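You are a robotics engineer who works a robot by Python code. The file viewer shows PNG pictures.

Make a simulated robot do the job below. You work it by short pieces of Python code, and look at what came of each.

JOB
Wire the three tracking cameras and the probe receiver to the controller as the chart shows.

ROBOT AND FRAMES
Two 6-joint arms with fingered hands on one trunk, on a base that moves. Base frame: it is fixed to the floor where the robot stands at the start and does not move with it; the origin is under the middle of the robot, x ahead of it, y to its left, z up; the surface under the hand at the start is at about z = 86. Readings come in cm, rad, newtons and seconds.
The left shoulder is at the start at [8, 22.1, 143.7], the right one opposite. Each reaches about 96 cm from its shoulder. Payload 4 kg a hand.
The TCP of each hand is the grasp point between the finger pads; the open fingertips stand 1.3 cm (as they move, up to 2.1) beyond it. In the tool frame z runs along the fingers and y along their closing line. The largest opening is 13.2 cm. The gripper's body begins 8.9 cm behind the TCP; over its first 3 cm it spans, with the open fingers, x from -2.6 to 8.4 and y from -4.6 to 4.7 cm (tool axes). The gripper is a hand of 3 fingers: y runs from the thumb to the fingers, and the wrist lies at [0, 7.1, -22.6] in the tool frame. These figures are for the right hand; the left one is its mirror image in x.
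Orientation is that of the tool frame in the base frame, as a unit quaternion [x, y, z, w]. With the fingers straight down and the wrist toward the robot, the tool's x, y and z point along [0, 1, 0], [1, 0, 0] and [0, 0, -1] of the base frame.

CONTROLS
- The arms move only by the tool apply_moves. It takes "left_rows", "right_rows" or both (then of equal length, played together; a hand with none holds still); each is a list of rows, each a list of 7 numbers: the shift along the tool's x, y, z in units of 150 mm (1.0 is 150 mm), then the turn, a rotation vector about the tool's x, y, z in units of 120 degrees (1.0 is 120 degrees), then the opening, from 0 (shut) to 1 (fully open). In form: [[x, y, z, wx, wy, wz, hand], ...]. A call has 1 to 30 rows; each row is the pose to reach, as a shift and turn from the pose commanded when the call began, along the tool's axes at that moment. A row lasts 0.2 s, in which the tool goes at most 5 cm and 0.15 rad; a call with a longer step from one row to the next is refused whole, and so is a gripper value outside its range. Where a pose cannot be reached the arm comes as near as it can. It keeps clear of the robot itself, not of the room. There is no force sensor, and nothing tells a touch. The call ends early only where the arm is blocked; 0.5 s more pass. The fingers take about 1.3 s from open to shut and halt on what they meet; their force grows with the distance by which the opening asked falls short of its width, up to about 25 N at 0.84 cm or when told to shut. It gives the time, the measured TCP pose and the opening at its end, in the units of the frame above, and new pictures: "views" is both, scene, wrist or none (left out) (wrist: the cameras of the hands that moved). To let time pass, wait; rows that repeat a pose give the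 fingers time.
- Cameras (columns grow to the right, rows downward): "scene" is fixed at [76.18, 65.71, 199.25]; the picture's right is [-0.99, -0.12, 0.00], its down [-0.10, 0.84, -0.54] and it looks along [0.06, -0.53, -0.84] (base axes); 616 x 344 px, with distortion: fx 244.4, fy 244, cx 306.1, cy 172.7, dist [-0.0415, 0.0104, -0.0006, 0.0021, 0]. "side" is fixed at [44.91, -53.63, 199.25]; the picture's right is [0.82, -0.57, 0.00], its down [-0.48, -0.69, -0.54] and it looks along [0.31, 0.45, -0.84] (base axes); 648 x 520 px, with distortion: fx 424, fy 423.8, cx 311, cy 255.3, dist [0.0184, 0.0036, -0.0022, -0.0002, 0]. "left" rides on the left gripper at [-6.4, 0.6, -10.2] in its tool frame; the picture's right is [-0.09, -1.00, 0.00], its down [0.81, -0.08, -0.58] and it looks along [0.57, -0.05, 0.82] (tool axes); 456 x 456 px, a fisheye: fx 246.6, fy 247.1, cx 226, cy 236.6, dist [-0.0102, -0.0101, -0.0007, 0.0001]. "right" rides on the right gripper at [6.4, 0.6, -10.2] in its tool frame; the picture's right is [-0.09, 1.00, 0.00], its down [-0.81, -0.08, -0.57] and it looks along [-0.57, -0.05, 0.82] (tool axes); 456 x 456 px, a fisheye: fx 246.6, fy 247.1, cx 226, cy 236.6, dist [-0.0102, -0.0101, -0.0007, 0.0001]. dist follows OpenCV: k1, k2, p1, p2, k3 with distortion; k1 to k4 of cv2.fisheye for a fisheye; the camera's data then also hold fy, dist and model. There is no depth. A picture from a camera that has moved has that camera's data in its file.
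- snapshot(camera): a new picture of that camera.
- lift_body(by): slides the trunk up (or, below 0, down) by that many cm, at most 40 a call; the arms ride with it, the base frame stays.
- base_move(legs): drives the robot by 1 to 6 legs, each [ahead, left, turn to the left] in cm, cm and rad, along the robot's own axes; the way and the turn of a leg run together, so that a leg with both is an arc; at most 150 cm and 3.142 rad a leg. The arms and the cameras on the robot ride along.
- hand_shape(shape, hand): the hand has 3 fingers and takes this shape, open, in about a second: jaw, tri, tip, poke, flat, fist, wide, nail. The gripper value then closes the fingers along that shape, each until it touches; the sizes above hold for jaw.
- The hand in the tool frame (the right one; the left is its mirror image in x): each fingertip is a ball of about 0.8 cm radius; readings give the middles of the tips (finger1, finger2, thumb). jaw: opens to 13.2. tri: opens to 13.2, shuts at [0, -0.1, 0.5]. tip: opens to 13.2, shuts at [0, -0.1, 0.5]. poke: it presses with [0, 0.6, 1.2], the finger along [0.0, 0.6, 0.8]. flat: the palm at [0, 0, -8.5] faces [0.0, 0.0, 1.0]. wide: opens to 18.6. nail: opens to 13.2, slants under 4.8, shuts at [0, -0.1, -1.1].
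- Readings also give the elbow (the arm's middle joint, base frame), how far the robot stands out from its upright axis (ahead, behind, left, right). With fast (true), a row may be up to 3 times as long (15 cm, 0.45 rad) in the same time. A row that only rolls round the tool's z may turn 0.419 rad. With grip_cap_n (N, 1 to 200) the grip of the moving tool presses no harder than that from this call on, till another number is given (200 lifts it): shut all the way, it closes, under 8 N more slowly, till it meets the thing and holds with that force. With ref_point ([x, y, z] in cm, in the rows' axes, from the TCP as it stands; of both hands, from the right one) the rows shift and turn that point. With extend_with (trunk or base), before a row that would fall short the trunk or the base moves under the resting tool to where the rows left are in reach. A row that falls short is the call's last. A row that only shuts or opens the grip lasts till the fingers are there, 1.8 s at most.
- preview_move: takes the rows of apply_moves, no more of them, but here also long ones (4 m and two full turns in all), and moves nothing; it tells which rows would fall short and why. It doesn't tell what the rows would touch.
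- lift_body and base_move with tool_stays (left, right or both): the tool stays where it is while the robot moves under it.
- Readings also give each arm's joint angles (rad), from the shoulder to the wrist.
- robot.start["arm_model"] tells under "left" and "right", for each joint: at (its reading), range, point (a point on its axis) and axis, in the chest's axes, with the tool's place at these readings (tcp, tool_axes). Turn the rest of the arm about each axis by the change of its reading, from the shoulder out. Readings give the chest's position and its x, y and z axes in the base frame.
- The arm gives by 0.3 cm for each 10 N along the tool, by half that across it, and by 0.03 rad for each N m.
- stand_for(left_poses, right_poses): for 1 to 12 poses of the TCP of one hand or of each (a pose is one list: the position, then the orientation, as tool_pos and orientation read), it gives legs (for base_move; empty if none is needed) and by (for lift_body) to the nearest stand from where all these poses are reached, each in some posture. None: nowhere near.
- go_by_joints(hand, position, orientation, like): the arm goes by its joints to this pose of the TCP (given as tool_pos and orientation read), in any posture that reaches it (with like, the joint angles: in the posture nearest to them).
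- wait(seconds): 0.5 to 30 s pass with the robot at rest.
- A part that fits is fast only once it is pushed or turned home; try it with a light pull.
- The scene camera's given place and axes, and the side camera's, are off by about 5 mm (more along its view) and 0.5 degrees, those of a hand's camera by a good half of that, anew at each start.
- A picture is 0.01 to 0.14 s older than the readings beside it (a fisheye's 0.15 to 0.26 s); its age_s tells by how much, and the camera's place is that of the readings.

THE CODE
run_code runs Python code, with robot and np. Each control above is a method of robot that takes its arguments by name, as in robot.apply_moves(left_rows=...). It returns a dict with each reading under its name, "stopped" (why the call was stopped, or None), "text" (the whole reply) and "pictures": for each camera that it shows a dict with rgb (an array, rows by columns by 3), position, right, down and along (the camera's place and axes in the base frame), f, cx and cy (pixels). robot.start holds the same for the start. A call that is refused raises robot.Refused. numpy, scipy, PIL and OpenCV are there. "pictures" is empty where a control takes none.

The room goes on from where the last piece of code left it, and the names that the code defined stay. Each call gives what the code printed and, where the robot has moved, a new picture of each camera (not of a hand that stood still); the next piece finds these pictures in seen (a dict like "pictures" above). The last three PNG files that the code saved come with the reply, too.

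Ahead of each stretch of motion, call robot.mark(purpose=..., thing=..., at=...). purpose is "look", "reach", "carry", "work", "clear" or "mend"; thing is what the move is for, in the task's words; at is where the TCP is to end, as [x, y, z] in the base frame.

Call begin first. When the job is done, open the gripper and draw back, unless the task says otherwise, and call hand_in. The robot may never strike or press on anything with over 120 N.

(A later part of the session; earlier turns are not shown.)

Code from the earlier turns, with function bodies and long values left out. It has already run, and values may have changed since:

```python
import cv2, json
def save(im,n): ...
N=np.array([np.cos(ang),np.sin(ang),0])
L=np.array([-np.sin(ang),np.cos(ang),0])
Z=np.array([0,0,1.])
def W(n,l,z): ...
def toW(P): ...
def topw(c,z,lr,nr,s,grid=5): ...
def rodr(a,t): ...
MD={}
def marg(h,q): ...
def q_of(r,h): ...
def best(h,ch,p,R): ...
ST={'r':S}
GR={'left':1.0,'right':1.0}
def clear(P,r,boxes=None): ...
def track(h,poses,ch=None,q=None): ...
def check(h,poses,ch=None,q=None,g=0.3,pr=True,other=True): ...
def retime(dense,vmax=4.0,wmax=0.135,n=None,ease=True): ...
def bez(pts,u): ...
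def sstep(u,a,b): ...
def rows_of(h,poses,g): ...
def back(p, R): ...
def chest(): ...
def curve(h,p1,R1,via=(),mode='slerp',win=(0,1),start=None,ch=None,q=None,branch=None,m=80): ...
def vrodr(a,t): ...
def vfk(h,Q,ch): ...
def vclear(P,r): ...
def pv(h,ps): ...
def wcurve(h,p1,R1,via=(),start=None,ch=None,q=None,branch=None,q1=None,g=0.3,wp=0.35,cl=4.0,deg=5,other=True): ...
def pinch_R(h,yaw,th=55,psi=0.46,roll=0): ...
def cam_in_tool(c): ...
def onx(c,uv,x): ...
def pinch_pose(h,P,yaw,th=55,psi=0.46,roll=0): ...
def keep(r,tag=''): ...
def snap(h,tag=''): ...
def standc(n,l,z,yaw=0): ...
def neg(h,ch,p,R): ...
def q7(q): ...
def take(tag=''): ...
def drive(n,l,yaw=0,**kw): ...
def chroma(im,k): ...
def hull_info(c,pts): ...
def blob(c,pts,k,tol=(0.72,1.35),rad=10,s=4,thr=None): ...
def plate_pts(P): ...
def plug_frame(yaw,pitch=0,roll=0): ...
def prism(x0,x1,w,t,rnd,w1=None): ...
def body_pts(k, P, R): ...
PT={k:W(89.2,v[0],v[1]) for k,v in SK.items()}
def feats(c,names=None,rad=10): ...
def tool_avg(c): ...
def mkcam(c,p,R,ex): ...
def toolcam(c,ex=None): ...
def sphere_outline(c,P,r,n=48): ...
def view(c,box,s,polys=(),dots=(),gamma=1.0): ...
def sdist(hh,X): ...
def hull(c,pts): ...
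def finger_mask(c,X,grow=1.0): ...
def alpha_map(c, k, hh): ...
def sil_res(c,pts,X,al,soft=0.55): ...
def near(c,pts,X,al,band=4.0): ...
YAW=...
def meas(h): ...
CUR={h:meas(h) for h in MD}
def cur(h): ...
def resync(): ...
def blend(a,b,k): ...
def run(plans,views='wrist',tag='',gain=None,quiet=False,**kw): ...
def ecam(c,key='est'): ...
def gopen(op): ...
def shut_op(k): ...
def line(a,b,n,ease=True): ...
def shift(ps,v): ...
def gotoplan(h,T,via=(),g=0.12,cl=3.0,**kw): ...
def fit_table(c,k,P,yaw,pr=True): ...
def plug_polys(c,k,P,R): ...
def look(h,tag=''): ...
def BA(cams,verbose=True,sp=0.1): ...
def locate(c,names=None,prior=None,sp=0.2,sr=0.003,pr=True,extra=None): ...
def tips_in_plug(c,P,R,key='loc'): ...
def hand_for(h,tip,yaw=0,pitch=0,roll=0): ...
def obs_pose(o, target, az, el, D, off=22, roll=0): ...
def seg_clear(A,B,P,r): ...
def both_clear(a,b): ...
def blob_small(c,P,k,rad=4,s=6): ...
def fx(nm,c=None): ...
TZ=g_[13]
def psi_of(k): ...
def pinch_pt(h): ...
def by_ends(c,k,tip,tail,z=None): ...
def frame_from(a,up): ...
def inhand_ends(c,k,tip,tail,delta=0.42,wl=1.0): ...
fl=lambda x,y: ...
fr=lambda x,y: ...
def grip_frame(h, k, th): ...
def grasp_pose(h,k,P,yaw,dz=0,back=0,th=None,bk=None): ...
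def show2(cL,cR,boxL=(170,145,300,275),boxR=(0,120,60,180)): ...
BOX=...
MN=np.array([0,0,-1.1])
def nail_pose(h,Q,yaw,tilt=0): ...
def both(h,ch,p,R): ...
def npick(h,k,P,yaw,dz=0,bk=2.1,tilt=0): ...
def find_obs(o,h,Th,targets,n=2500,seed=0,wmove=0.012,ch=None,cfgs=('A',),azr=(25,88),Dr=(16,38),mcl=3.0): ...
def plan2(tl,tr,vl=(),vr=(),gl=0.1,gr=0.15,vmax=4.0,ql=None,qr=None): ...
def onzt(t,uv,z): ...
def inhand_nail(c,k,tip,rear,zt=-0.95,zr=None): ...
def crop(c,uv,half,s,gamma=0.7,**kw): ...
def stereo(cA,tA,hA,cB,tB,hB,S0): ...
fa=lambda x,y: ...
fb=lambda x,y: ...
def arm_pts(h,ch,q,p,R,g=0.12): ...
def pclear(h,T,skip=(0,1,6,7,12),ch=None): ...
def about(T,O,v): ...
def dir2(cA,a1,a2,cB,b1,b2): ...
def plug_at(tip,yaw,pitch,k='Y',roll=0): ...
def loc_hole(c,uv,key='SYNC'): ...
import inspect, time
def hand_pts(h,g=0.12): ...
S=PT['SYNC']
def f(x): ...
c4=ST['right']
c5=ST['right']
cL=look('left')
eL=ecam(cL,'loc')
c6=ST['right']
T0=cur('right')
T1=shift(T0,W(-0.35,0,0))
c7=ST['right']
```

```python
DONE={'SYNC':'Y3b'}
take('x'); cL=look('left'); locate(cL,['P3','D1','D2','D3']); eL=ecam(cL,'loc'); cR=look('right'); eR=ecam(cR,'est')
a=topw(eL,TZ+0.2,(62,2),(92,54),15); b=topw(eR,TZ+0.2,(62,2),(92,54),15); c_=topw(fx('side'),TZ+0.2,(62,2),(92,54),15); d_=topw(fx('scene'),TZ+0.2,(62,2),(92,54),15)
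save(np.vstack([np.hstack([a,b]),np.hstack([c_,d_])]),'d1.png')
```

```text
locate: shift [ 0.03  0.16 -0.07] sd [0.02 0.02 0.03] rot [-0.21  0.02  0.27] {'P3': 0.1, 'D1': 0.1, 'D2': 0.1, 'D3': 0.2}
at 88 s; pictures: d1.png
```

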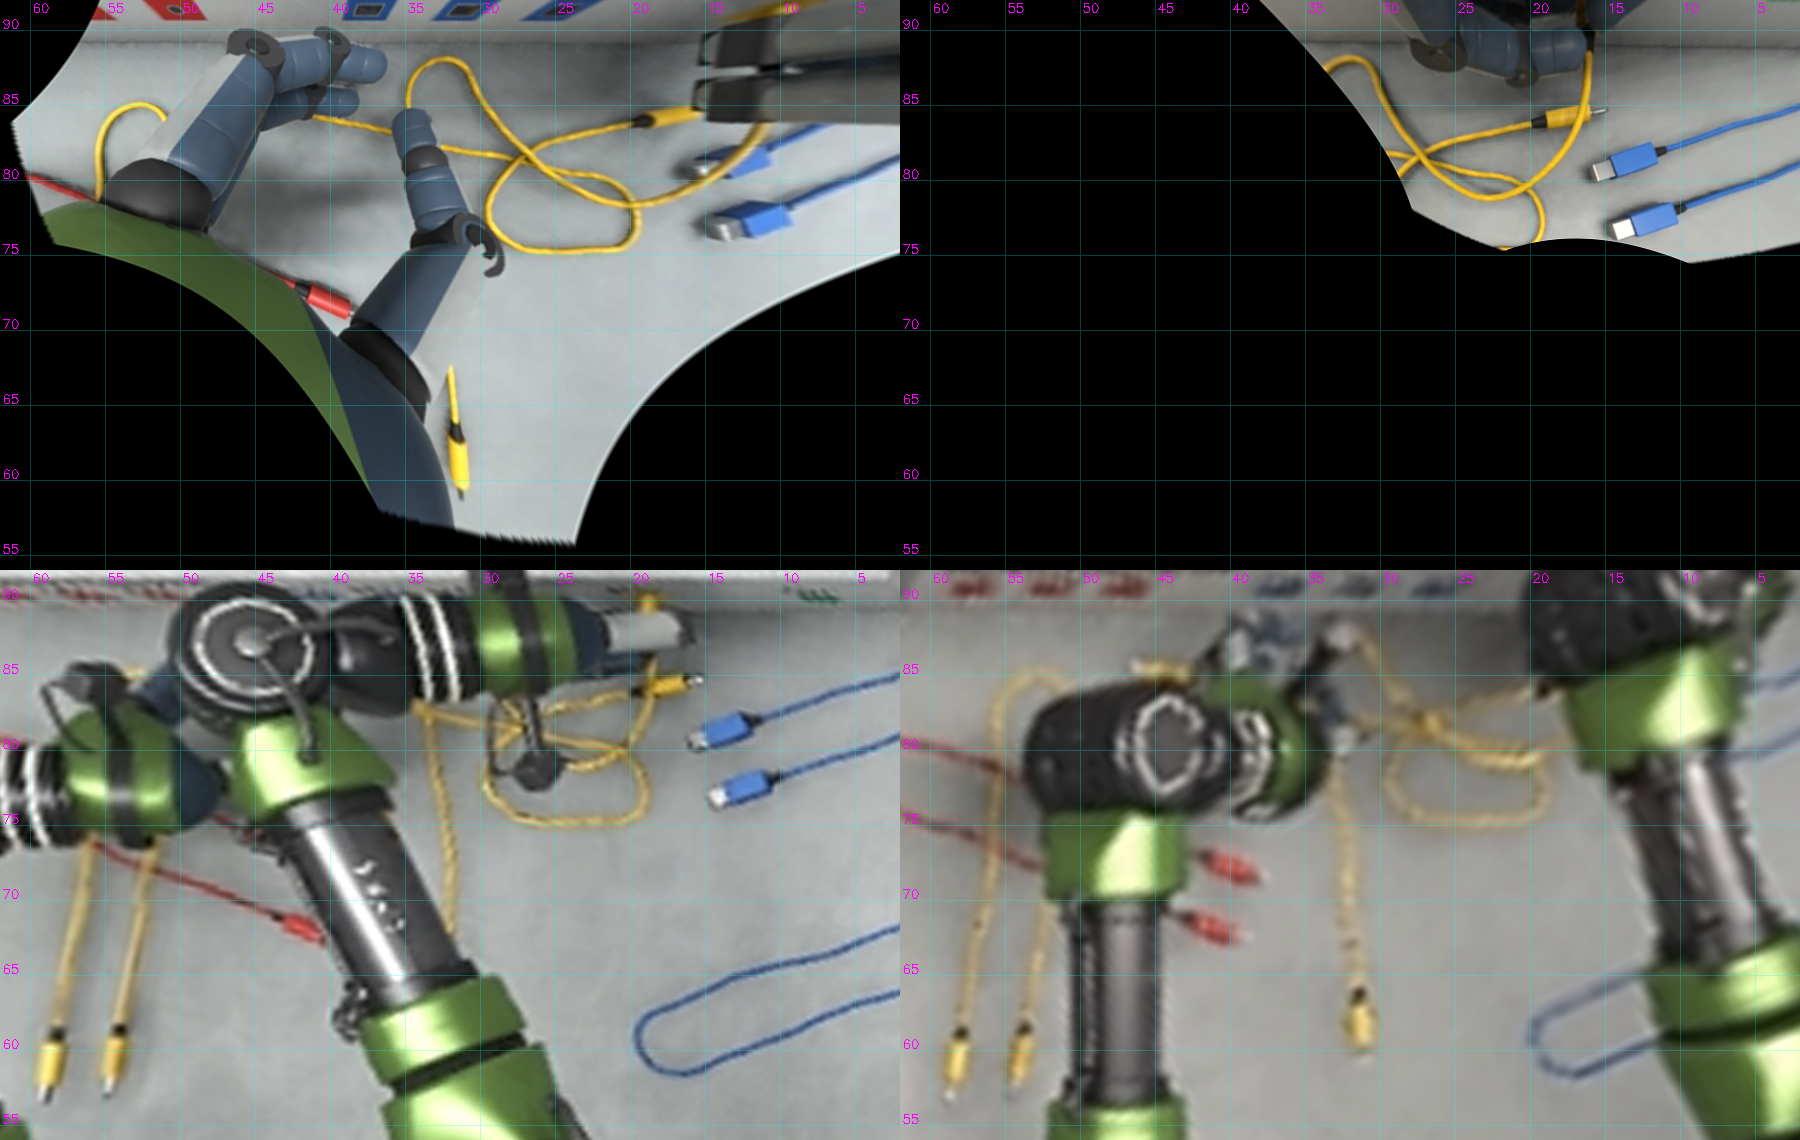

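```python
ch=chest(); print(toW(ch[0]))
def vert(h,yy):
    y=np.cos(np.radians(yy))*N+np.sin(np.radians(yy))*L; z=-Z; return np.stack([np.cross(y,z),y,z],1)
for yy in (150,165,180,195):
    print(yy,[both('left',ch,W(n,l,85.2),vert('left',yy)) for n,l in((75.3,23.5),(60,21),(47,19),(48,24))])
print('left now',toW(cur('left')[1].T).round(2),q_of(ST['r'],'left'))
for k in ('B1a','B1b','B2a','B2b','Y3a','R2a','R2b','Ga','Gb'):
    print(k,[(h,both(h,ch,*npick(h,k[0],PT[k],YAW[k],0,2.0,8))) for h in('left','right')])
for s in ('D1','D2','D3','PROBE','P1','P2','P3'):
    print(s,[(h,both(h,ch,*nail_pose(h,PT[s]-N*2.1,0,10))) for h in('left','right')])
print(MD['right']['rg'],MD['left']['rg'],MN)
```

```text
[ 18.91646658  28.61929268 136.01      ]
150 ['-', '0.1n', '0.1p/0.4n', '0.0p/0.3n']
165 ['0.1n', '0.1p/0.4n', '0.2p/0.5n', '0.2p/0.4n']
180 ['0.1p/0.4n', '0.2p/0.6n', '0.4p/0.4n', '0.3p/0.4n']
195 ['0.2p/0.6n', '0.3p/0.4n', '0.2p/0.2n', '0.3p/0.3n']
left now [[-0.52  0.35 -0.78]
 [ 0.6   0.8  -0.04]
 [ 0.61 -0.49 -0.63]] [ 0.091  0.272  1.529  1.108 -1.663  0.717]
B1a [('left', '-'), ('right', '0.1p/0.2n')]
B1b [('left', '-'), ('right', '0.1p/0.1n')]
B2a [('left', '0.4p/0.6n'), ('right', '-')]
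B2b [('left', '0.4p/0.7n'), ('right', '-')]
Y3a [('left', '0.3p/0.3n'), ('right', '0.3p/0.3n')]
R2a [('left', '0.0p/0.1n'), ('right', '-')]
R2b [('left', '0.0p/0.1n'), ('right', '-')]
Ga [('left', '0.0p/0.5n'), ('right', '-')]
Gb [('left', '0.0p/0.5n'), ('right', '-')]
D1 [('left', '0.2p/0.2n'), ('right', '-')]
D2 [('left', '0.2p/0.2n'), ('right', '0.3p/0.3n')]
D3 [('left', '0.2p/0.2n'), ('right', '0.2p/0.2n')]
PROBE [('left', '-'), ('right', '0.3p/0.3n')]
P1 [('left', '0.4p/0.4n'), ('right', '-')]
P2 [('left', '0.3p/0.3n'), ('right', '-')]
P3 [('left', '0.3p/0.3n'), ('right', '-')]
[[-1.8675   1.8675 ]
 [-1.15192  2.16421]
 [ 0.03491  2.56563]
 [-2.86234  2.86234]
 [-2.00713  2.00713]
 [-3.00197  3.00197]] [[-1.8675   1.8675 ]
 [-1.15192  2.16421]
 [ 0.03491  2.56563]
 [-2.86234  2.86234]
 [-2.00713  2.00713]
 [-3.00197  3.00197]] [ 0.   0.  -1.1]
at 88 s; pictures: none, as the robot has not moved
```

```python
T0=cur('right')
robot.mark(purpose='clear',thing='yellow plug in SYNC',at=(T0[0]+W(-2,0,4)).tolist())
r=run({'right':([T0],gopen(2.3))},views='none',grip_cap_n=5)
CUR['right']=T0
TR=npick('right','B',PT['B1b'],YAW['B1b'],7,2.0,8); TR=shift(TR,W(-1,-4,0))
TL=(W(75.3,23.8,90.5),vert('left',188))
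up=line(T0,shift(T0,W(-1.0,0.5,2.6)),2,False)
dr=wcurve('right',*TR,via=[up[-1][0]+W(-3,0,5)],start=up[-1],q1=neg('right',ch,*TR),g=0.17,cl=3,other=False)
dl=wcurve('left',*TL,via=[W(76,38,96),W(72,30,96)],q1=neg('left',ch,*TL),g=0.15,cl=3,other=False)
b=up+retime(dr,4); a=retime(dl,4); print(len(a),len(b))
n=max(len(a)+7,len(b)+2); a=[cur('left')]*(n-len(a))+a; b=b+[b[-1]]*(n-len(b))
check('left',a,other=False);check('right',b,other=False);print(both_clear(a,b))
for x,y in zip(a,b): print(toW(x[0]).round(1),toW(y[0]).round(1))
```

```text
right W [86.52 17.2  89.64] err [ 0.13  0.02 -0.08] [ 0.1 -0.   0.3] open 2.35 [[1.16, 1.89, -1.05], [-1.13, 2.0, -1.11], [-0.05, -1.98, -1.23]] t 89.1
32 41
left {'n': 43, 'marg': np.float64(0.18), 'at': 23, 'jstep': np.float64(0.12), 'clear': (2.4, 0, 7), 'cat': 0, 'other': None, 'qend': [-0.58, 0.38, 1.61, -0.44, -1.44, -2.48]}
right {'n': 43, 'marg': np.float64(0.15), 'at': 40, 'jstep': np.float64(0.13), 'clear': (1.1, 4, 25), 'cat': 1, 'other': None, 'qend': [0.09, 0.27, 1.84, 0.38, -1.5, 2.85]}
5.3
[83.7 38.1 91.3] [85.9 17.4 91. ]
[83.7 38.1 91.3] [85.4 17.7 92.3]
[83.7 38.1 91.3] [85.3 17.7 92.2]
[83.7 38.1 91.3] [85.  17.8 92. ]
[83.7 38.1 91.3] [84.6 17.8 91.9]
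[83.7 38.1 91.3] [84.4 17.8 91.9]
[83.7 38.1 91.3] [84.2 17.7 92.1]
[83.7 38.1 91.3] [84.1 17.7 92.3]
[83.7 38.1 91.3] [84.  17.6 92.6]
[83.7 38.1 91.3] [84.  17.5 92.9]
[83.7 38.1 91.3] [83.9 17.3 93.3]
[83.5 38.1 91.4] [83.9 17.2 93.6]
[83.  38.  91.7] [83.8 17.  93.9]
[82.3 37.8 92.1] [83.7 16.8 94.2]
[81.7 37.7 92.4] [83.6 16.5 94.5]
[81.  37.5 92.7] [83.4 16.3 94.7]
[80.3 37.3 93. ] [83.2 16.  94.8]
[79.7 37.  93.3] [83.  15.8 94.9]
[79.1 36.7 93.6] [82.7 15.5 95. ]
[78.5 36.4 93.8] [82.5 15.3 95. ]
[77.9 36.  94.1] [82.1 15.  94.9]
[77.4 35.5 94.3] [81.8 14.7 94.9]
[76.9 35.1 94.4] [81.5 14.5 94.8]
[76.5 34.6 94.5] [81.1 14.2 94.7]
[76.1 34.1 94.6] [80.8 13.9 94.7]
[75.7 33.5 94.6] [80.4 13.6 94.6]
[75.4 33.  94.6] [80.1 13.3 94.5]
[75.1 32.4 94.5] [79.8 12.9 94.5]
[74.8 31.9 94.4] [79.5 12.6 94.4]
[74.6 31.3 94.3] [79.2 12.2 94.4]
[74.5 30.7 94.2] [79.  11.8 94.3]
[74.4 30.1 94. ] [78.7 11.3 94.3]
[74.3 29.5 93.8] [78.5 10.9 94.2]
[74.3 28.8 93.5] [78.3 10.4 94.1]
[74.3 28.2 93.3] [78.2  9.9 94. ]
[74.3 27.5 92.9] [78.   9.4 93.9]
[74.4 26.9 92.6] [77.7  8.9 93.8]
[74.5 26.2 92.2] [77.5  8.4 93.6]
[74.6 25.6 91.8] [77.2  8.  93.3]
[74.8 25.  91.4] [76.9  7.7 93.1]
[75.  24.4 90.9] [76.7  7.6 93. ]
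[75.2 24.  90.6] [76.7  7.6 93. ]
[75.3 23.8 90.5] [76.7  7.6 93. ]
at 89 s; pictures: scene, right, side
```

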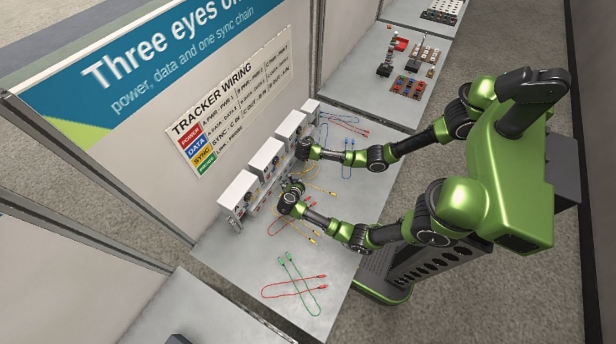

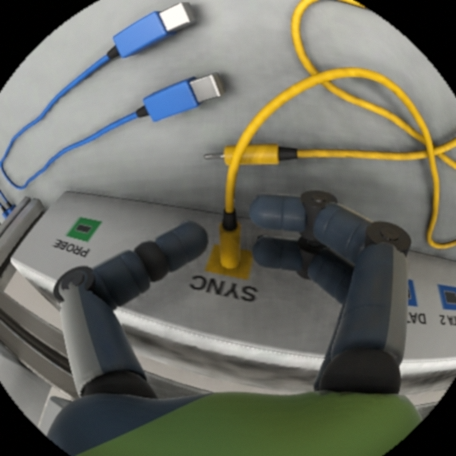

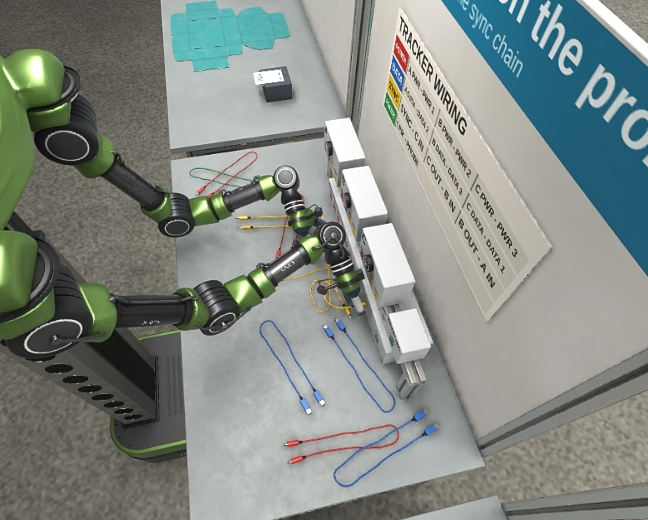

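```python
def feas(h,T,st,hd):
    chh=standc(*st); q=neg(h,chh,*T)
    if q is None: return -1,None
    m=min(marg(h,q),q[2]-0.45); return m,q
def tab(h,T,n0,z,ls=range(-10,81,10),yaw=0):
    out=[]
    for l in ls:
        m,q=feas(h,T,(n0,l,z,yaw),0); out.append('    .    ' if m<0.03 else '%.2f/%+.1f'%(m,q[5]))
    return ' '.join(out)
print(' '*22+' '.join('%9d'%l for l in range(-10,81,10)))
for n0,z in((18,136),(22,148)):
  print('n0,z',n0,z)
  for k in ('B1b','B2a','B3a','R1b','R2b','R3a','Gb','Y1a','Y3a'):
    for h in('left','right'): print('%-8s %-6s       '%(k,h),tab(h,npick(h,k[0],PT[k],YAW[k],0,2.0,7),n0,z))
  for s in ('PROBE','D3','D1','P3','P1','LINK','CIN','CDATA','BIN','BDATA','AIN','ADATA'):
    for h in('left','right'):
        if (s.endswith('IN') and h=='right') or (s.endswith('DATA') and h=='left'): continue
        print('%-8s %-6s       '%(s,h),tab(h,nail_pose(h,PT[s]-N*2.1,0,10),n0,z))
cc=fx('scene'); save(np.hstack([view(cc,(380,0,616,170),4,gamma=0.6),cv2.resize(view(cc,(280,190,480,344),4,gamma=0.6),(883,680))]),'d1.png'); save(view(fx('side'),(60,300,300,520),4,gamma=0.6),'d2.png')
```

```text
right             .         .         .         .     0.11/+1.9 0.43/+2.1 0.27/+2.1 0.13/+2.0     .         .    
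R2b      left          0.38/+2.2 0.42/+2.3 0.50/+2.5 0.29/+2.7 0.05/+3.0     .     0.11/-2.9 0.29/-2.7 0.45/-2.6 0.07/-2.3
R2b      right             .         .         .         .         .         .         .         .         .         .    
R3a      left          0.32/+2.2 0.46/+2.3 0.62/+2.4 0.40/+2.4     .         .         .         .         .         .    
R3a      right         0.25/+2.2 0.09/+2.0     .         .         .         .         .         .         .         .    
Gb       left              .     0.06/-2.9 0.19/-2.8 0.35/-2.7 0.54/-2.4 0.48/-2.2 0.38/-2.0 0.23/-1.8 0.12/-1.6 0.06/-1.4
Gb       right             .         .         .         .         .         .         .         .         .         .    
Y1a      left              .         .         .         .         .         .     0.10/+2.0 0.27/+2.2 0.41/+2.3 0.56/+2.4
Y1a      right             .         .         .     0.31/+2.5 0.44/+2.6 0.50/+2.5 0.45/+2.4 0.31/+2.2 0.14/+2.1     .    
Y3a      left              .         .         .     0.15/+2.1 0.31/+2.2 0.46/+2.4 0.53/+2.5 0.47/+2.5 0.17/+2.5     .    
Y3a      right             .     0.51/+2.3 0.56/+2.3 0.40/+2.2 0.25/+2.1 0.10/+2.0     .         .         .         .    
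PROBE    left          0.25/-1.4 0.20/-1.3 0.21/-1.1     .         .         .         .         .         .         .    
PROBE    right             .         .     0.20/-1.2 0.23/-1.4 0.31/-1.6 0.42/-1.7 0.55/-1.8 0.54/-1.9 0.11/-1.9     .    
D3       left          0.48/-1.7 0.36/-1.6 0.27/-1.5 0.21/-1.3 0.22/-1.1     .         .         .         .         .    
D3       right             .         .         .         .     0.20/-1.2 0.22/-1.4 0.29/-1.5 0.40/-1.7 0.52/-1.8 0.59/-1.9
D1       left          0.62/-1.8 0.48/-1.7 0.36/-1.6 0.27/-1.5 0.21/-1.3 0.22/-1.1     .         .         .         .    
D1       right             .         .         .         .         .     0.20/-1.2 0.22/-1.4 0.29/-1.5 0.40/-1.7 0.52/-1.8
P3       left          0.37/-1.9 0.62/-1.8 0.48/-1.7 0.36/-1.6 0.27/-1.5 0.21/-1.3 0.22/-1.1     .         .         .    
P3       right             .         .         .         .         .         .     0.20/-1.2 0.22/-1.4 0.29/-1.5 0.40/-1.7
P1       left              .     0.37/-1.9 0.62/-1.8 0.48/-1.7 0.36/-1.6 0.27/-1.5 0.21/-1.3 0.22/-1.1     .         .    
P1       right             .         .         .         .         .         .         .     0.20/-1.2 0.22/-1.4 0.29/-1.5
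LINK     left              .         .         .         .         .         .         .         .         .         .    
LINK     right         0.04/-1.1     .         .     0.05/-1.7 0.14/-1.8 0.25/-1.9 0.38/-2.0 0.55/-2.1 0.13/-2.1     .    
CIN      left          0.12/-1.8 0.03/-1.7     .         .         .         .         .         .         .         .    
CDATA    right             .         .     0.07/-1.1     .         .     0.04/-1.7 0.13/-1.8 0.23/-1.9 0.36/-2.0 0.53/-2.1
BIN      left          0.36/-2.0 0.23/-1.9 0.13/-1.8 0.04/-1.7     .         .     0.07/-1.1     .         .         .    
BDATA    right             .         .         .         .         .         .         .     0.03/-1.7 0.12/-1.8 0.22/-1.9
AIN      left          0.15/-2.1 0.55/-2.1 0.38/-2.0 0.25/-1.9 0.14/-1.8 0.05/-1.7     .         .     0.05/-1.1     .    
ADATA    right             .         .         .         .         .         .         .         .         .         .    
n0,z 22 148
B1b      left              .         .     0.10/+0.8     .         .         .         .         .         .         .    
B1b      right         0.33/-2.6 0.21/-2.8     .         .     0.30/+2.7 0.54/+2.5 0.75/+2.2 0.64/+2.1 0.18/+1.8     .    
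B2a      left          0.81/-2.2 0.83/-2.0 0.79/-1.8 0.39/-1.6     .         .         .         .         .         .    
B2a      right             .         .         .         .         .         .     0.17/-0.9 0.16/-0.9     .         .    
B3a      left              .         .         .         .         .         .         .         .         .         .    
B3a      right             .         .     0.06/-1.4     .         .         .         .         .         .         .    
R1b      left              .     0.18/+1.0     .         .     0.08/+1.4 0.27/+1.6 0.49/+1.9 0.49/+2.4 0.11/+2.9     .    
R1b      right             .         .         .         .         .     0.49/+1.9 0.55/+1.9 0.42/+1.8 0.28/+1.7 0.10/+1.4
R2b      left          0.58/+1.9 0.64/+2.1 0.73/+2.3 0.47/+2.5 0.14/+2.9     .     0.20/-2.8 0.42/-2.6 0.45/-2.4     .    
R2b      right             .         .         .         .     0.18/+1.1     .         .         .         .         .    
R3a      left          0.60/+2.0 0.74/+2.2 0.61/+2.2     .         .         .         .         .         .         .    
R3a      right         0.52/+2.0 0.34/+1.7 0.16/+1.5     .         .         .         .         .         .         .    
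Gb       left              .         .     0.14/-2.9 0.36/-2.6 0.65/-2.4 0.70/-2.0 0.65/-1.7 0.46/-1.5 0.32/-1.3 0.26/-1.2
Gb       right             .         .         .         .         .         .         .         .         .         .    
Y1a      left              .         .         .         .         .     0.18/+1.6 0.38/+1.8 0.55/+2.0 0.70/+2.1 0.77/+2.2
Y1a      right             .         .         .         .     0.55/+2.4 0.61/+2.4 0.75/+2.3 0.60/+2.1 0.42/+1.8 0.21/+1.6
Y3a      left              .     0.07/+1.4 0.23/+1.6 0.42/+1.8 0.60/+2.0 0.75/+2.2 0.65/+2.4 0.49/+2.4     .         .    
Y3a      right             .     0.16/+2.1 0.69/+2.2 0.68/+2.1 0.53/+2.0 0.36/+1.8 0.18/+1.5     .         .         .    
PROBE    left          0.44/-1.3 0.39/-1.1     .         .         .         .         .         .         .         .    
PROBE    right             .         .     0.32/-1.0 0.42/-1.2 0.51/-1.4 0.63/-1.5 0.59/-1.6 0.36/-1.7     .         .    
D3       left          0.65/-1.6 0.57/-1.4 0.46/-1.3 0.40/-1.1 0.04/-0.9     .         .         .         .         .    
D3       right             .         .         .         .     0.23/-1.0 0.41/-1.2 0.49/-1.3 0.60/-1.5 0.62/-1.6 0.42/-1.7
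D1       left          0.49/-1.7 0.65/-1.6 0.57/-1.4 0.46/-1.3 0.40/-1.1 0.04/-0.9     .         .         .         .    
D1       right             .         .         .         .         .     0.23/-1.0 0.41/-1.2 0.49/-1.3 0.60/-1.5 0.62/-1.6
P3       left          0.13/-1.7 0.49/-1.7 0.65/-1.6 0.57/-1.4 0.46/-1.3 0.40/-1.1 0.04/-0.9     .         .         .    
P3       right             .         .         .         .         .         .     0.22/-1.0 0.41/-1.2 0.49/-1.3 0.60/-1.5
P1       left              .     0.13/-1.7 0.49/-1.7 0.64/-1.6 0.57/-1.4 0.46/-1.3 0.40/-1.1 0.04/-0.9     .         .    
P1       right             .         .         .         .         .         .         .     0.22/-1.0 0.41/-1.2 0.49/-1.3
LINK     left          0.12/-1.4 0.08/-1.2 0.14/-1.0     .         .         .         .         .         .         .    
LINK     right         0.15/-1.0 0.08/-1.2 0.12/-1.4 0.19/-1.6 0.30/-1.7 0.42/-1.8 0.56/-1.9 0.62/-2.0 0.14/-2.0     .    
CIN      left          0.28/-1.7 0.17/-1.5 0.10/-1.4 0.09/-1.2     .         .         .         .         .         .    
CDATA    right             .         .     0.12/-0.9 0.08/-1.2 0.11/-1.4 0.18/-1.5 0.29/-1.7 0.41/-1.8 0.54/-1.9 0.66/-2.0
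BIN      left          0.54/-1.9 0.41/-1.8 0.29/-1.7 0.18/-1.5 0.11/-1.4 0.09/-1.2 0.12/-0.9     .         .         .    
BDATA    right             .         .         .         .         .     0.09/-1.2 0.10/-1.4 0.17/-1.5 0.28/-1.7 0.40/-1.8
AIN      left          0.16/-2.0 0.62/-2.0 0.56/-1.9 0.42/-1.8 0.30/-1.7 0.19/-1.5 0.12/-1.4 0.08/-1.2 0.16/-1.0     .    
ADATA    right             .         .         .         .         .         .         .     0.09/-1.1 0.10/-1.3 0.17/-1.5
at 89 s; pictures: d1.png, d2.png
```

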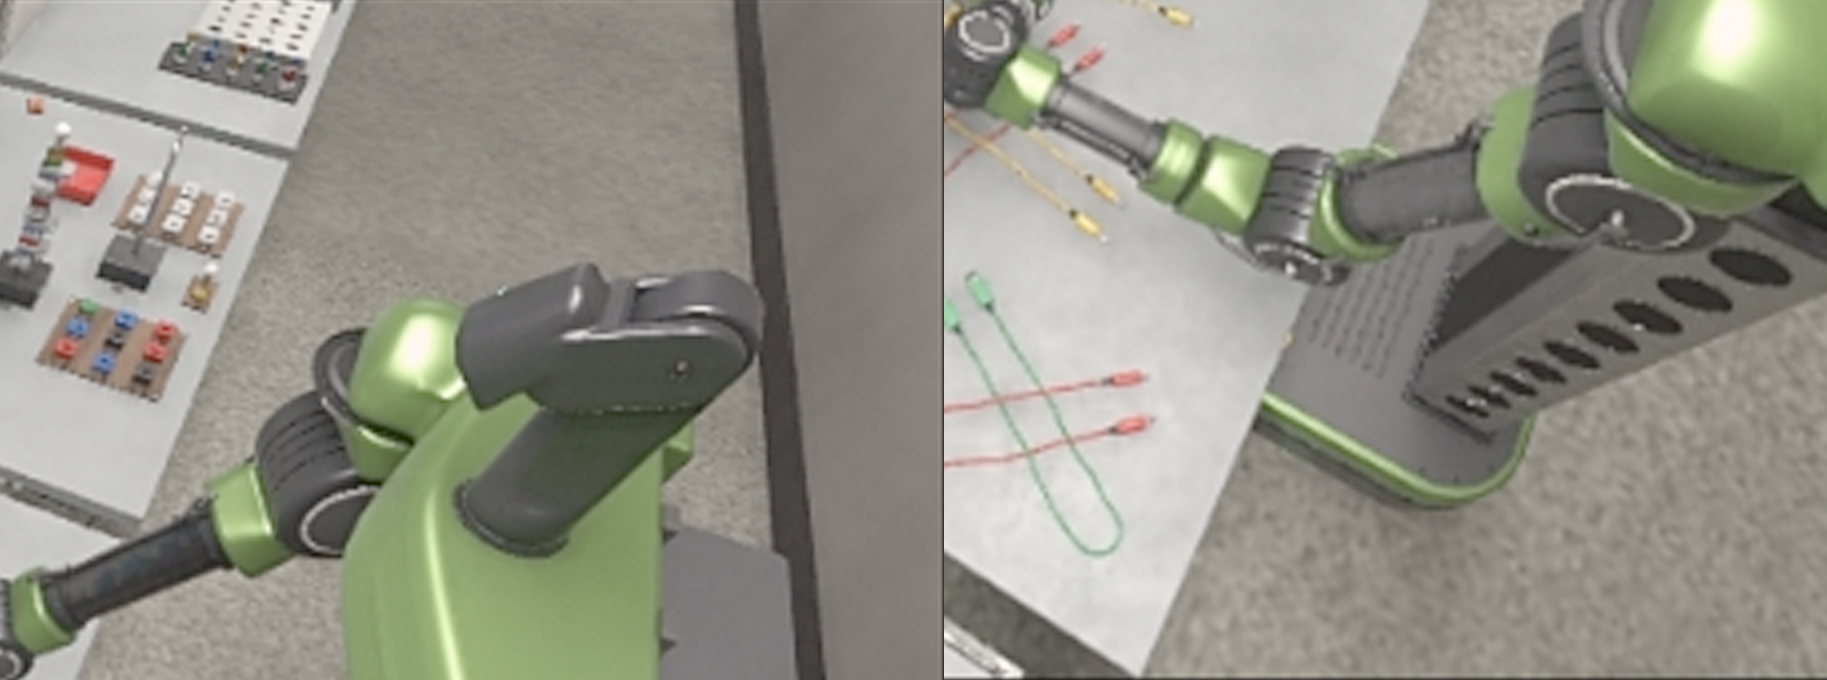

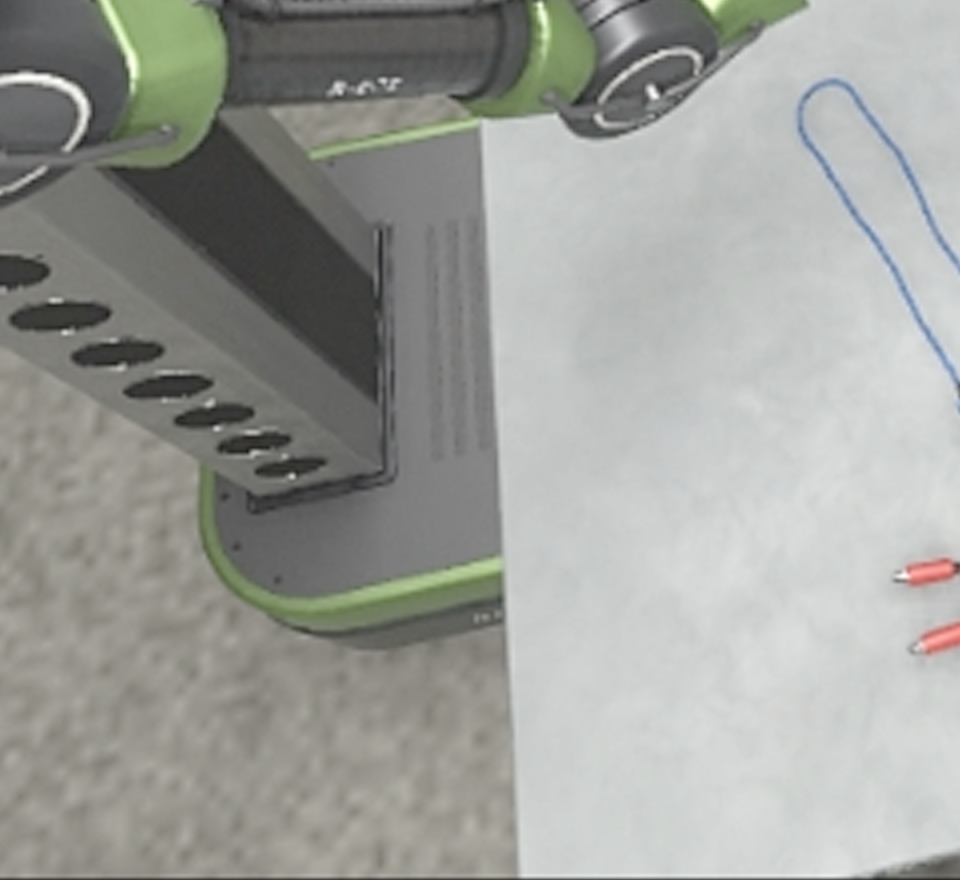

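```python
def leg_clear(n,l,yaw):
    pts=np.array([(a,b) for a in np.linspace(36.4,46,4) for b in list(np.linspace(-38,-18,6))+list(np.linspace(82,102,6))])-[n,l]
    q=pts@rodr(Z,np.radians(yaw))[:2,:2]; d=np.linalg.norm(np.maximum(np.abs(q)-[20,18],0),axis=1)-9; return d.min()
def score(tasks,st):
    chh=standc(*st); ms=[]
    for h,T,sg in tasks:
        q=neg(h,chh,*T)
        if q is None or (sg is not None and not(sg[0]<q[5]<sg[1])): return -1,None
        ms.append(min(marg(h,q),q[2]-0.45))
    return min(ms),np.round(ms,2)
def search(tasks,ns=range(6,33,4),ls=range(-10,81,5),zs=(136,143,150,157),yaws=(-30,-15,0,15,30),top=6,near=None,w=0.004):
    out=[]
    for n in ns:
      for l in ls:
        for y in yaws:
          if leg_clear(n,l,y)<1: continue
          for z in zs:
            s,ms=score(tasks,(n,l,z,y))
            if s>0: out.append((min(s,0.35)-(0 if near is None else w*(np.hypot(n-near[0],l-near[1])+abs(y-near[3])*0.4+abs(z-near[2])*0.2)),(n,l,z,y),ms))
    out.sort(key=lambda x:-x[0])
    for o in out[:top]: print(round(o[0],2),o[1],o[2])
    return out
pk=lambda h,k,t=7:npick(h,k[0],PT[k],YAW[k],0,2.0,t); ins=lambda h,s,t=10:nail_pose(h,PT[s]-N*2.1,0,t)
here=(17.9,28.5,136,0)
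t0=time.time()
print('B1 left');_=search([('left',pk('left','B1b'),None),('left',ins('left','D2'),None)],near=here)
print('B1 right');_=search([('right',pk('right','B1b'),(-3.1,0))],near=here,top=4)
print('B3 left');_=search([('left',pk('left','B3a'),None),('left',ins('left','D2'),None)],near=here,top=4)
print('B3 right');_=search([('right',pk('right','B3b'),None)],near=here,top=4)
print(time.time()-t0)
```

```text
B1 left
0.2 (26, 25, 157, -30) [0.3  0.47]
0.19 (30, 20, 157, -15) [0.29 0.48]
0.19 (30, 30, 157, -30) [0.3  0.36]
0.14 (30, 25, 157, -30) [0.26 0.43]
0.13 (22, 30, 150, -30) [0.21 0.29]
0.12 (26, 25, 150, -15) [0.2 0.3]
B1 right
-0.02 (30, 10, 136, 0) [0.07]
-0.02 (30, 10, 143, 0) [0.07]
-0.02 (30, 10, 157, 0) [0.08]
-0.02 (30, 10, 150, 0) [0.08]
B3 left
B3 right
0.33 (22, 25, 136, 0) [0.41]
0.32 (26, 30, 136, 0) [0.58]
0.31 (26, 25, 136, 0) [0.67]
0.31 (22, 20, 136, 0) [0.49]
1.960533857345581
at 89 s; pictures: none, as the robot has not moved
```

```python
_=search([('left',pk('left','B2a'),None),('left',ins('left','D1'),None),('right',pk('right','B3b'),None),('right',ins('right','D3'),None)],ns=range(18,31,2),ls=range(20,41,2),zs=(136,140,144,148),yaws=(-10,0,10),near=here,w=0.003)
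for h,k in(('right','B3a'),('right','B3b'),('left','B2a'),('left','B2b'),('left','B1b'),('left','B1a')):
    T=pk(h,k); hp,hr=hand_pts(h,0.2); print(h,k,clear(hp@T[1].T+T[0],hr,BOX[:-1]))
a=topw(fx('side'),TZ+0.2,(30,-28),(104,44),15); save(a,'d1.png')
```

```text
0.24 (28, 22, 148, 0) [0.49 0.35 0.4  0.28]
0.22 (28, 24, 148, 0) [0.37 0.33 0.36 0.26]
0.22 (24, 24, 144, 0) [0.42 0.3  0.24 0.26]
0.21 (22, 22, 140, 0) [0.61 0.27 0.31 0.23]
0.2 (26, 20, 144, 0) [0.65 0.31 0.47 0.24]
0.19 (22, 24, 140, 0) [0.5  0.25 0.26 0.21]
right B3a (-1.7, 2, 28)
right B3b (2.0, 2, 28)
left B2a (11.9, 0, 15)
left B2b (15.7, 0, 15)
left B1b (-2.0, 1, 28)
left B1a (-5.8, 1, 28)
at 89 s; pictures: d1.png
```

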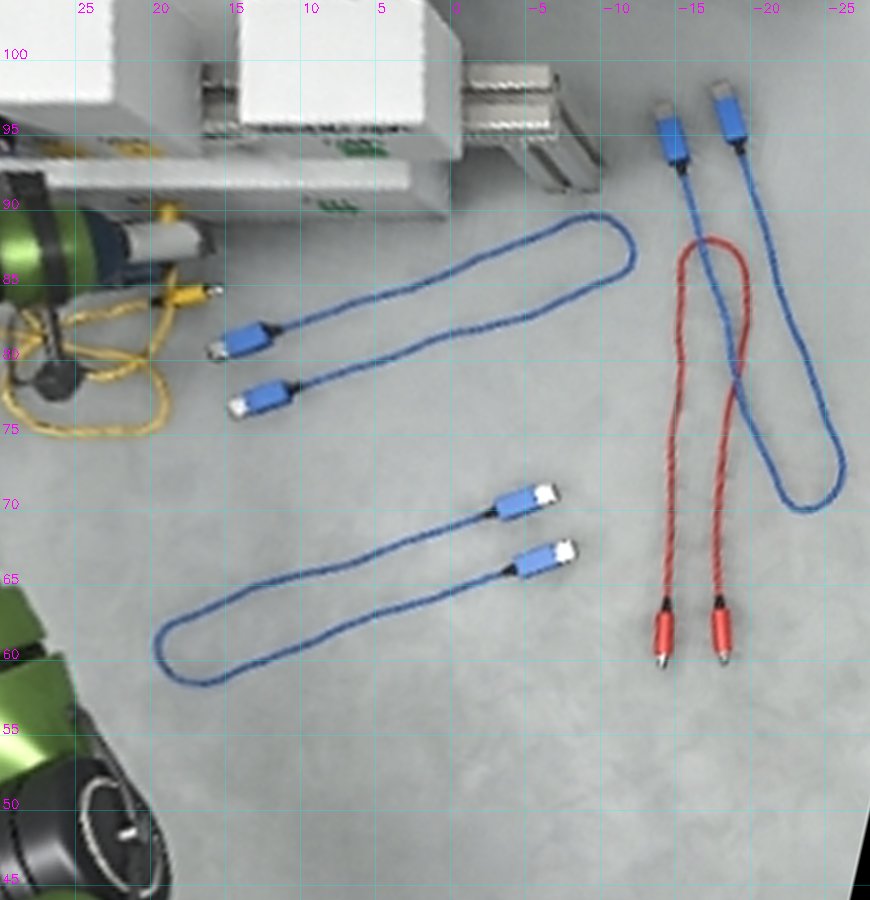

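```python
print('B2 right');_=search([('right',pk('right','B2a'),None)],ns=range(14,35,4),ls=range(0,61,5),near=(28,28,148,0),w=0.002,top=6)
print('B1 right (8deg off)');_=search([('right',npick('right','B',PT['B1b'],YAW['B1b']-0,0,2.0,7),(-3.1,0))],ns=range(14,37,2),ls=range(-4,21,2),yaws=(-20,-10,0,10,20,30),near=(28,28,148,0),w=0.0005,top=6)
print('D3 D2 B3b right, B2a D1 left');_=search([('left',pk('left','B2a'),None),('left',ins('left','D1'),None),('right',pk('right','B3b'),None),('right',ins('right','D3'),None),('right',ins('right','D2'),None)],ns=range(20,35,2),ls=range(20,41,2),zs=(140,144,148,152),yaws=(-10,0,10),near=here,w=0.0005,top=4)
for t in (0,7,12): print(t,[neg('right',standc(30,11,148),*npick('right','B',PT['B1b'],YAW['B1b'],0,2.0,t)).round(2)])
```

```text
B2 right
0.3 (30, 50, 157, 0) [0.38]
0.3 (34, 50, 157, 0) [0.38]
0.3 (30, 45, 157, 15) [0.35]
0.3 (22, 45, 157, 15) [0.36]
0.3 (34, 45, 157, 15) [0.38]
0.3 (30, 40, 157, 30) [0.37]
B1 right (8deg off)
0.21 (36, 10, 157, 0) [0.22]
0.18 (36, 10, 150, 0) [0.19]
0.16 (34, 10, 157, 0) [0.17]
0.16 (36, 10, 143, 0) [0.17]
0.15 (36, 12, 157, 10) [0.16]
0.14 (36, 10, 136, 0) [0.15]
D3 D2 B3b right, B2a D1 left
0.23 (34, 24, 152, 0) [0.34 0.35 0.54 0.24 0.27]
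0.22 (28, 26, 148, 0) [0.22 0.31 0.32 0.25 0.24]
0.21 (32, 28, 148, -10) [0.45 0.22 0.3  0.25 0.28]
0.21 (30, 24, 148, 0) [0.44 0.31 0.49 0.21 0.25]
0 [array([-0.56,  0.01,  1.62, -0.16, -0.95, -2.88])]
7 [array([-0.49, -0.01,  1.63,  0.  , -0.92, -2.96])]
12 [array([-0.44, -0.01,  1.63,  0.13, -0.91, -3.01])]
at 89 s; pictures: none, as the robot has not moved
```

```python
T0=cur('right'); ch=chest()
TR=nail_pose('right',W(75,6,96),70,7)
TL=(W(75.3,23.8,90.3),vert('left',188))
up=line(T0,shift(T0,W(-1.0,0.5,2.6)),2,False)
dr=wcurve('right',*TR,via=[up[-1][0]+W(-4,0,4)],start=up[-1],q1=neg('right',ch,*TR),g=0.17,cl=3,other=False)
dl=wcurve('left',*TL,via=[W(78,38,97),W(73,29,96)],q1=neg('left',ch,*TL),g=0.15,cl=3,other=False)
b=up+retime(dr,3); a=retime(dl,4,0.145); print(len(a),len(b))
n=max(len(a),len(b)); b=b+[b[-1]]*(n-len(b))
check('left',a,other=False);check('right',b,other=False);bc=both_clear(a,b);print(bc)
print([toW(y[0]).round(0).tolist() for y in b[:16]]); print(q_of(ST['r'],'left'),neg('left',ch,*TL))
```

```text
30 13
left {'n': 30, 'marg': np.float64(0.18), 'at': 11, 'jstep': np.float64(0.13), 'clear': (2.5, 0, 7), 'cat': 0, 'other': None, 'qend': [-0.58, 0.38, 1.61, -0.44, -1.44, -2.48]}
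right {'n': 30, 'marg': np.float64(0.19), 'at': 1, 'jstep': np.float64(0.17), 'clear': (1.1, 4, 25), 'cat': 1, 'other': None, 'qend': [0.01, 0.2, 2.0, -0.13, -1.51, -2.8]}
4.1
[[86.0, 17.0, 91.0], [85.0, 18.0, 92.0], [85.0, 18.0, 92.0], [84.0, 18.0, 92.0], [83.0, 17.0, 94.0], [83.0, 16.0, 95.0], [82.0, 15.0, 95.0], [80.0, 14.0, 95.0], [79.0, 13.0, 95.0], [78.0, 11.0, 95.0], [77.0, 8.0, 95.0], [76.0, 7.0, 95.0], [75.0, 6.0, 95.0], [75.0, 6.0, 95.0], [75.0, 6.0, 95.0], [75.0, 6.0, 95.0]]
[ 0.091  0.272  1.531  1.108 -1.665  0.717] [-0.58198267  0.37660547  1.60748269 -0.44358675 -1.43789699 -2.48239783]
at 89 s; pictures: none, as the robot has not moved
```

```python
robot.mark(purpose='reach',thing='cord of the yellow lead lying against the panel',at=TL[0].tolist())
r=run({'left':(a,np.linspace(GR['left'],gopen(2.4),n)),'right':(b,None)},tag='rake0')
cL=ST['left']; locate(cL); eL=ecam(cL,'loc' if 'loc' in cL else 'est')
save(topw(eL,TZ+0.2,(40,8),(90,62),28,grid=2),'d1.png')
```

```text
left W [75.19 23.92 90.31] err [-0.11  0.12  0.01] [0.1 0.1 0.2] open 2.29 [[-1.19, 2.02, 0.51], [1.26, 2.0, 0.48], [0.01, -2.16, 0.41]] t 96.3
right W [74.91  5.95 94.89] err [-0.14 -0.18 -0.02] [-0. -0.  0.] open 2.36 [[1.18, 1.98, -1.11], [-1.13, 2.0, -1.11], [-0.05, -1.98, -1.23]] t 96.3
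locate: shift [ 0.07  0.03 -0.05] sd [0.07 0.05 0.05] rot [-0.01 -0.02 -0.04] {'PROBE': 0.0, 'Y3a': 0.1}
at 96 s; pictures: scene, right, left, side, d1.png
```

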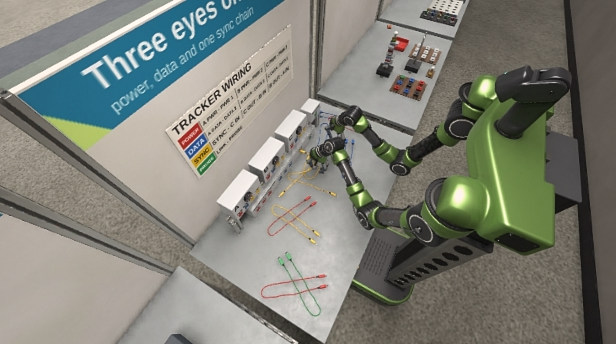

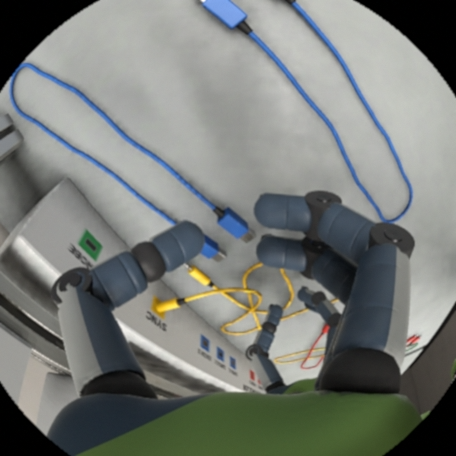

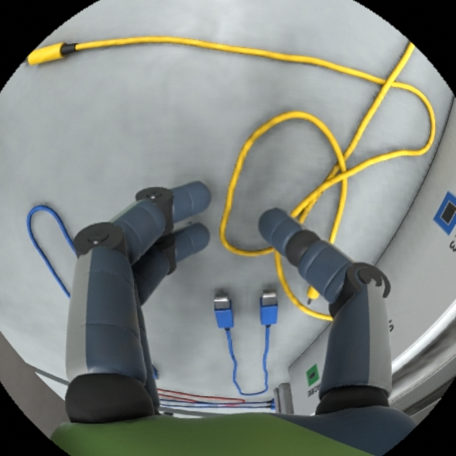

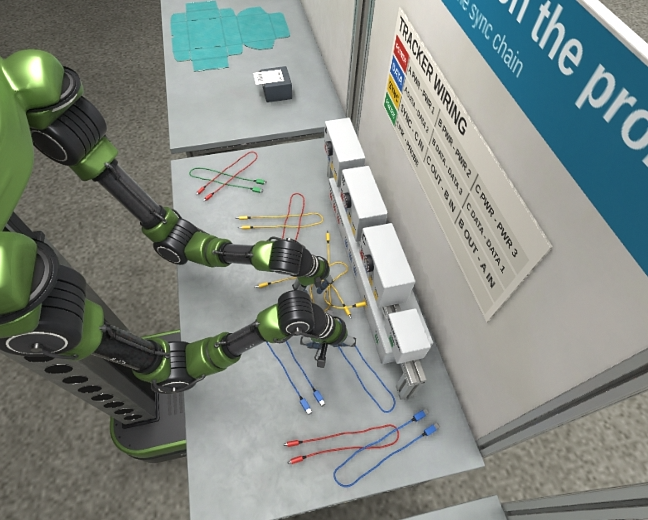

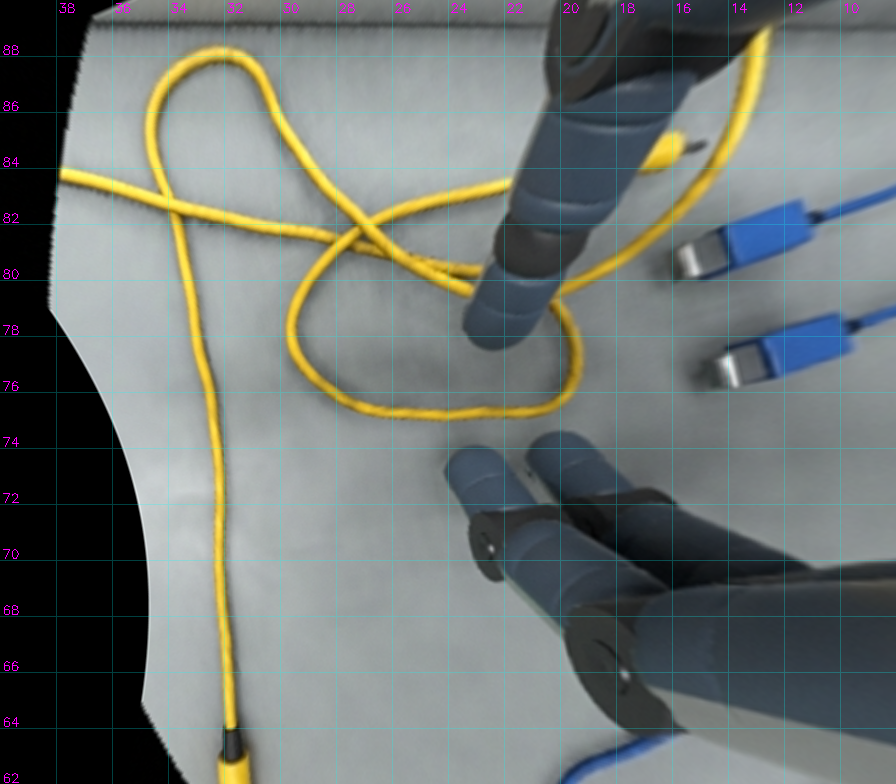

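```python
T0=cur('left'); T1=(W(75.2,23.9,87.38),vert('left',184))
robot.mark(purpose='reach',thing='cord of the yellow lead lying against the panel',at=T1[0].tolist())
r=run({'left':(line(T0,T1,3)+[T1],[gopen(2.2)]*3+[0])},views='none',grip_cap_n=12)
T2=(W(69,23,87.7),T1[1])
robot.mark(purpose='carry',thing='yellow lead, out from the panel',at=T2[0].tolist())
r=run({'left':(line(cur('left'),T2,4),0)},tag='rake1')
```

```text
left W [75.15 23.94 87.38] err [-0.05  0.04  0.  ] [0.2 0.3 0.4] open 0.01 [[-1.17, 0.57, 0.6], [1.18, 0.57, 0.66], [-0.06, -0.79, 0.43]] t 98.2
left W [68.99 23.08 87.67] err [-0.01  0.08 -0.03] [ 0.2  0.1 -0.1] open 0.01 [[-1.14, 0.19, 0.42], [1.2, 0.17, 0.37], [-0.07, -0.35, 0.26]] t 99.7
at 100 s; pictures: scene, left, side
```

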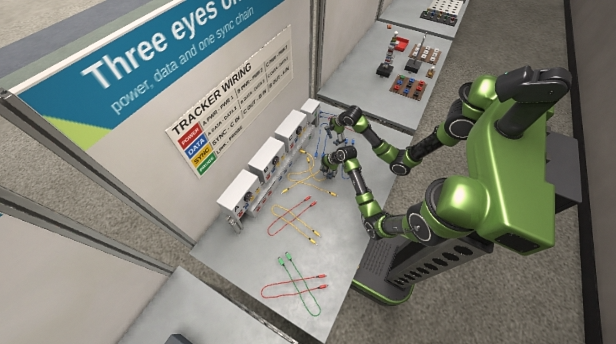

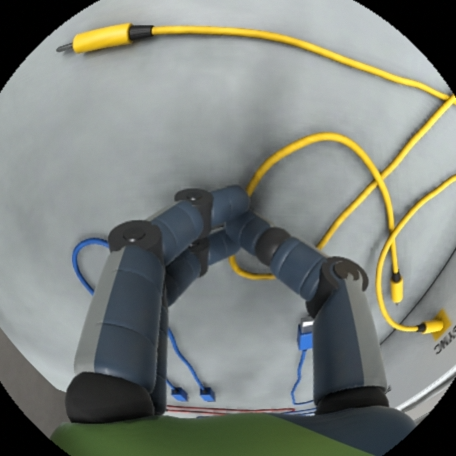

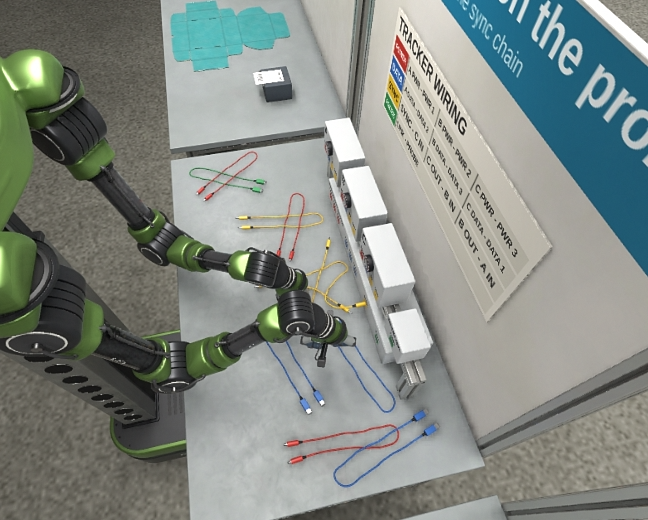

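```python
T0=cur('left'); T2=(W(49,21,87.7),T0[1])
ps=retime([(bez([T0[0],W(56,24,87.7),T2[0]],u),T0[1]) for u in np.linspace(0,1,40)],2.2); d=check('left',ps)
robot.mark(purpose='carry',thing='yellow lead, out from the panel',at=T2[0].tolist())
if d and d['marg']>0.1 and d['other']>2: r=run({'left':(ps,0)},tag='rake2')
take('rake2') if False else None
cs=fx('side',snap('side')); cc=fx('scene',snap('scene'))
save(np.hstack([topw(cs,TZ+0.2,(55,5),(92,42),16),topw(cc,TZ+0.2,(55,5),(92,42),16)]),'d1.png')
```

```text
left {'n': 12, 'marg': np.float64(0.32), 'at': 11, 'jstep': np.float64(0.06), 'clear': (1.8, 8, 0), 'cat': 0, 'other': np.float64(4.3), 'qend': [-1.09, -0.06, 2.1, -0.63, -1.69, -2.17]}
left W [49.06 20.9  87.62] err [ 0.06 -0.1  -0.08] [ 0.1  0.  -0.1] open 0.01 [[-1.14, 0.19, 0.42], [1.2, 0.17, 0.37], [-0.07, -0.35, 0.26]] t 102.6
at 103 s; pictures: scene, left, side, d1.png
```

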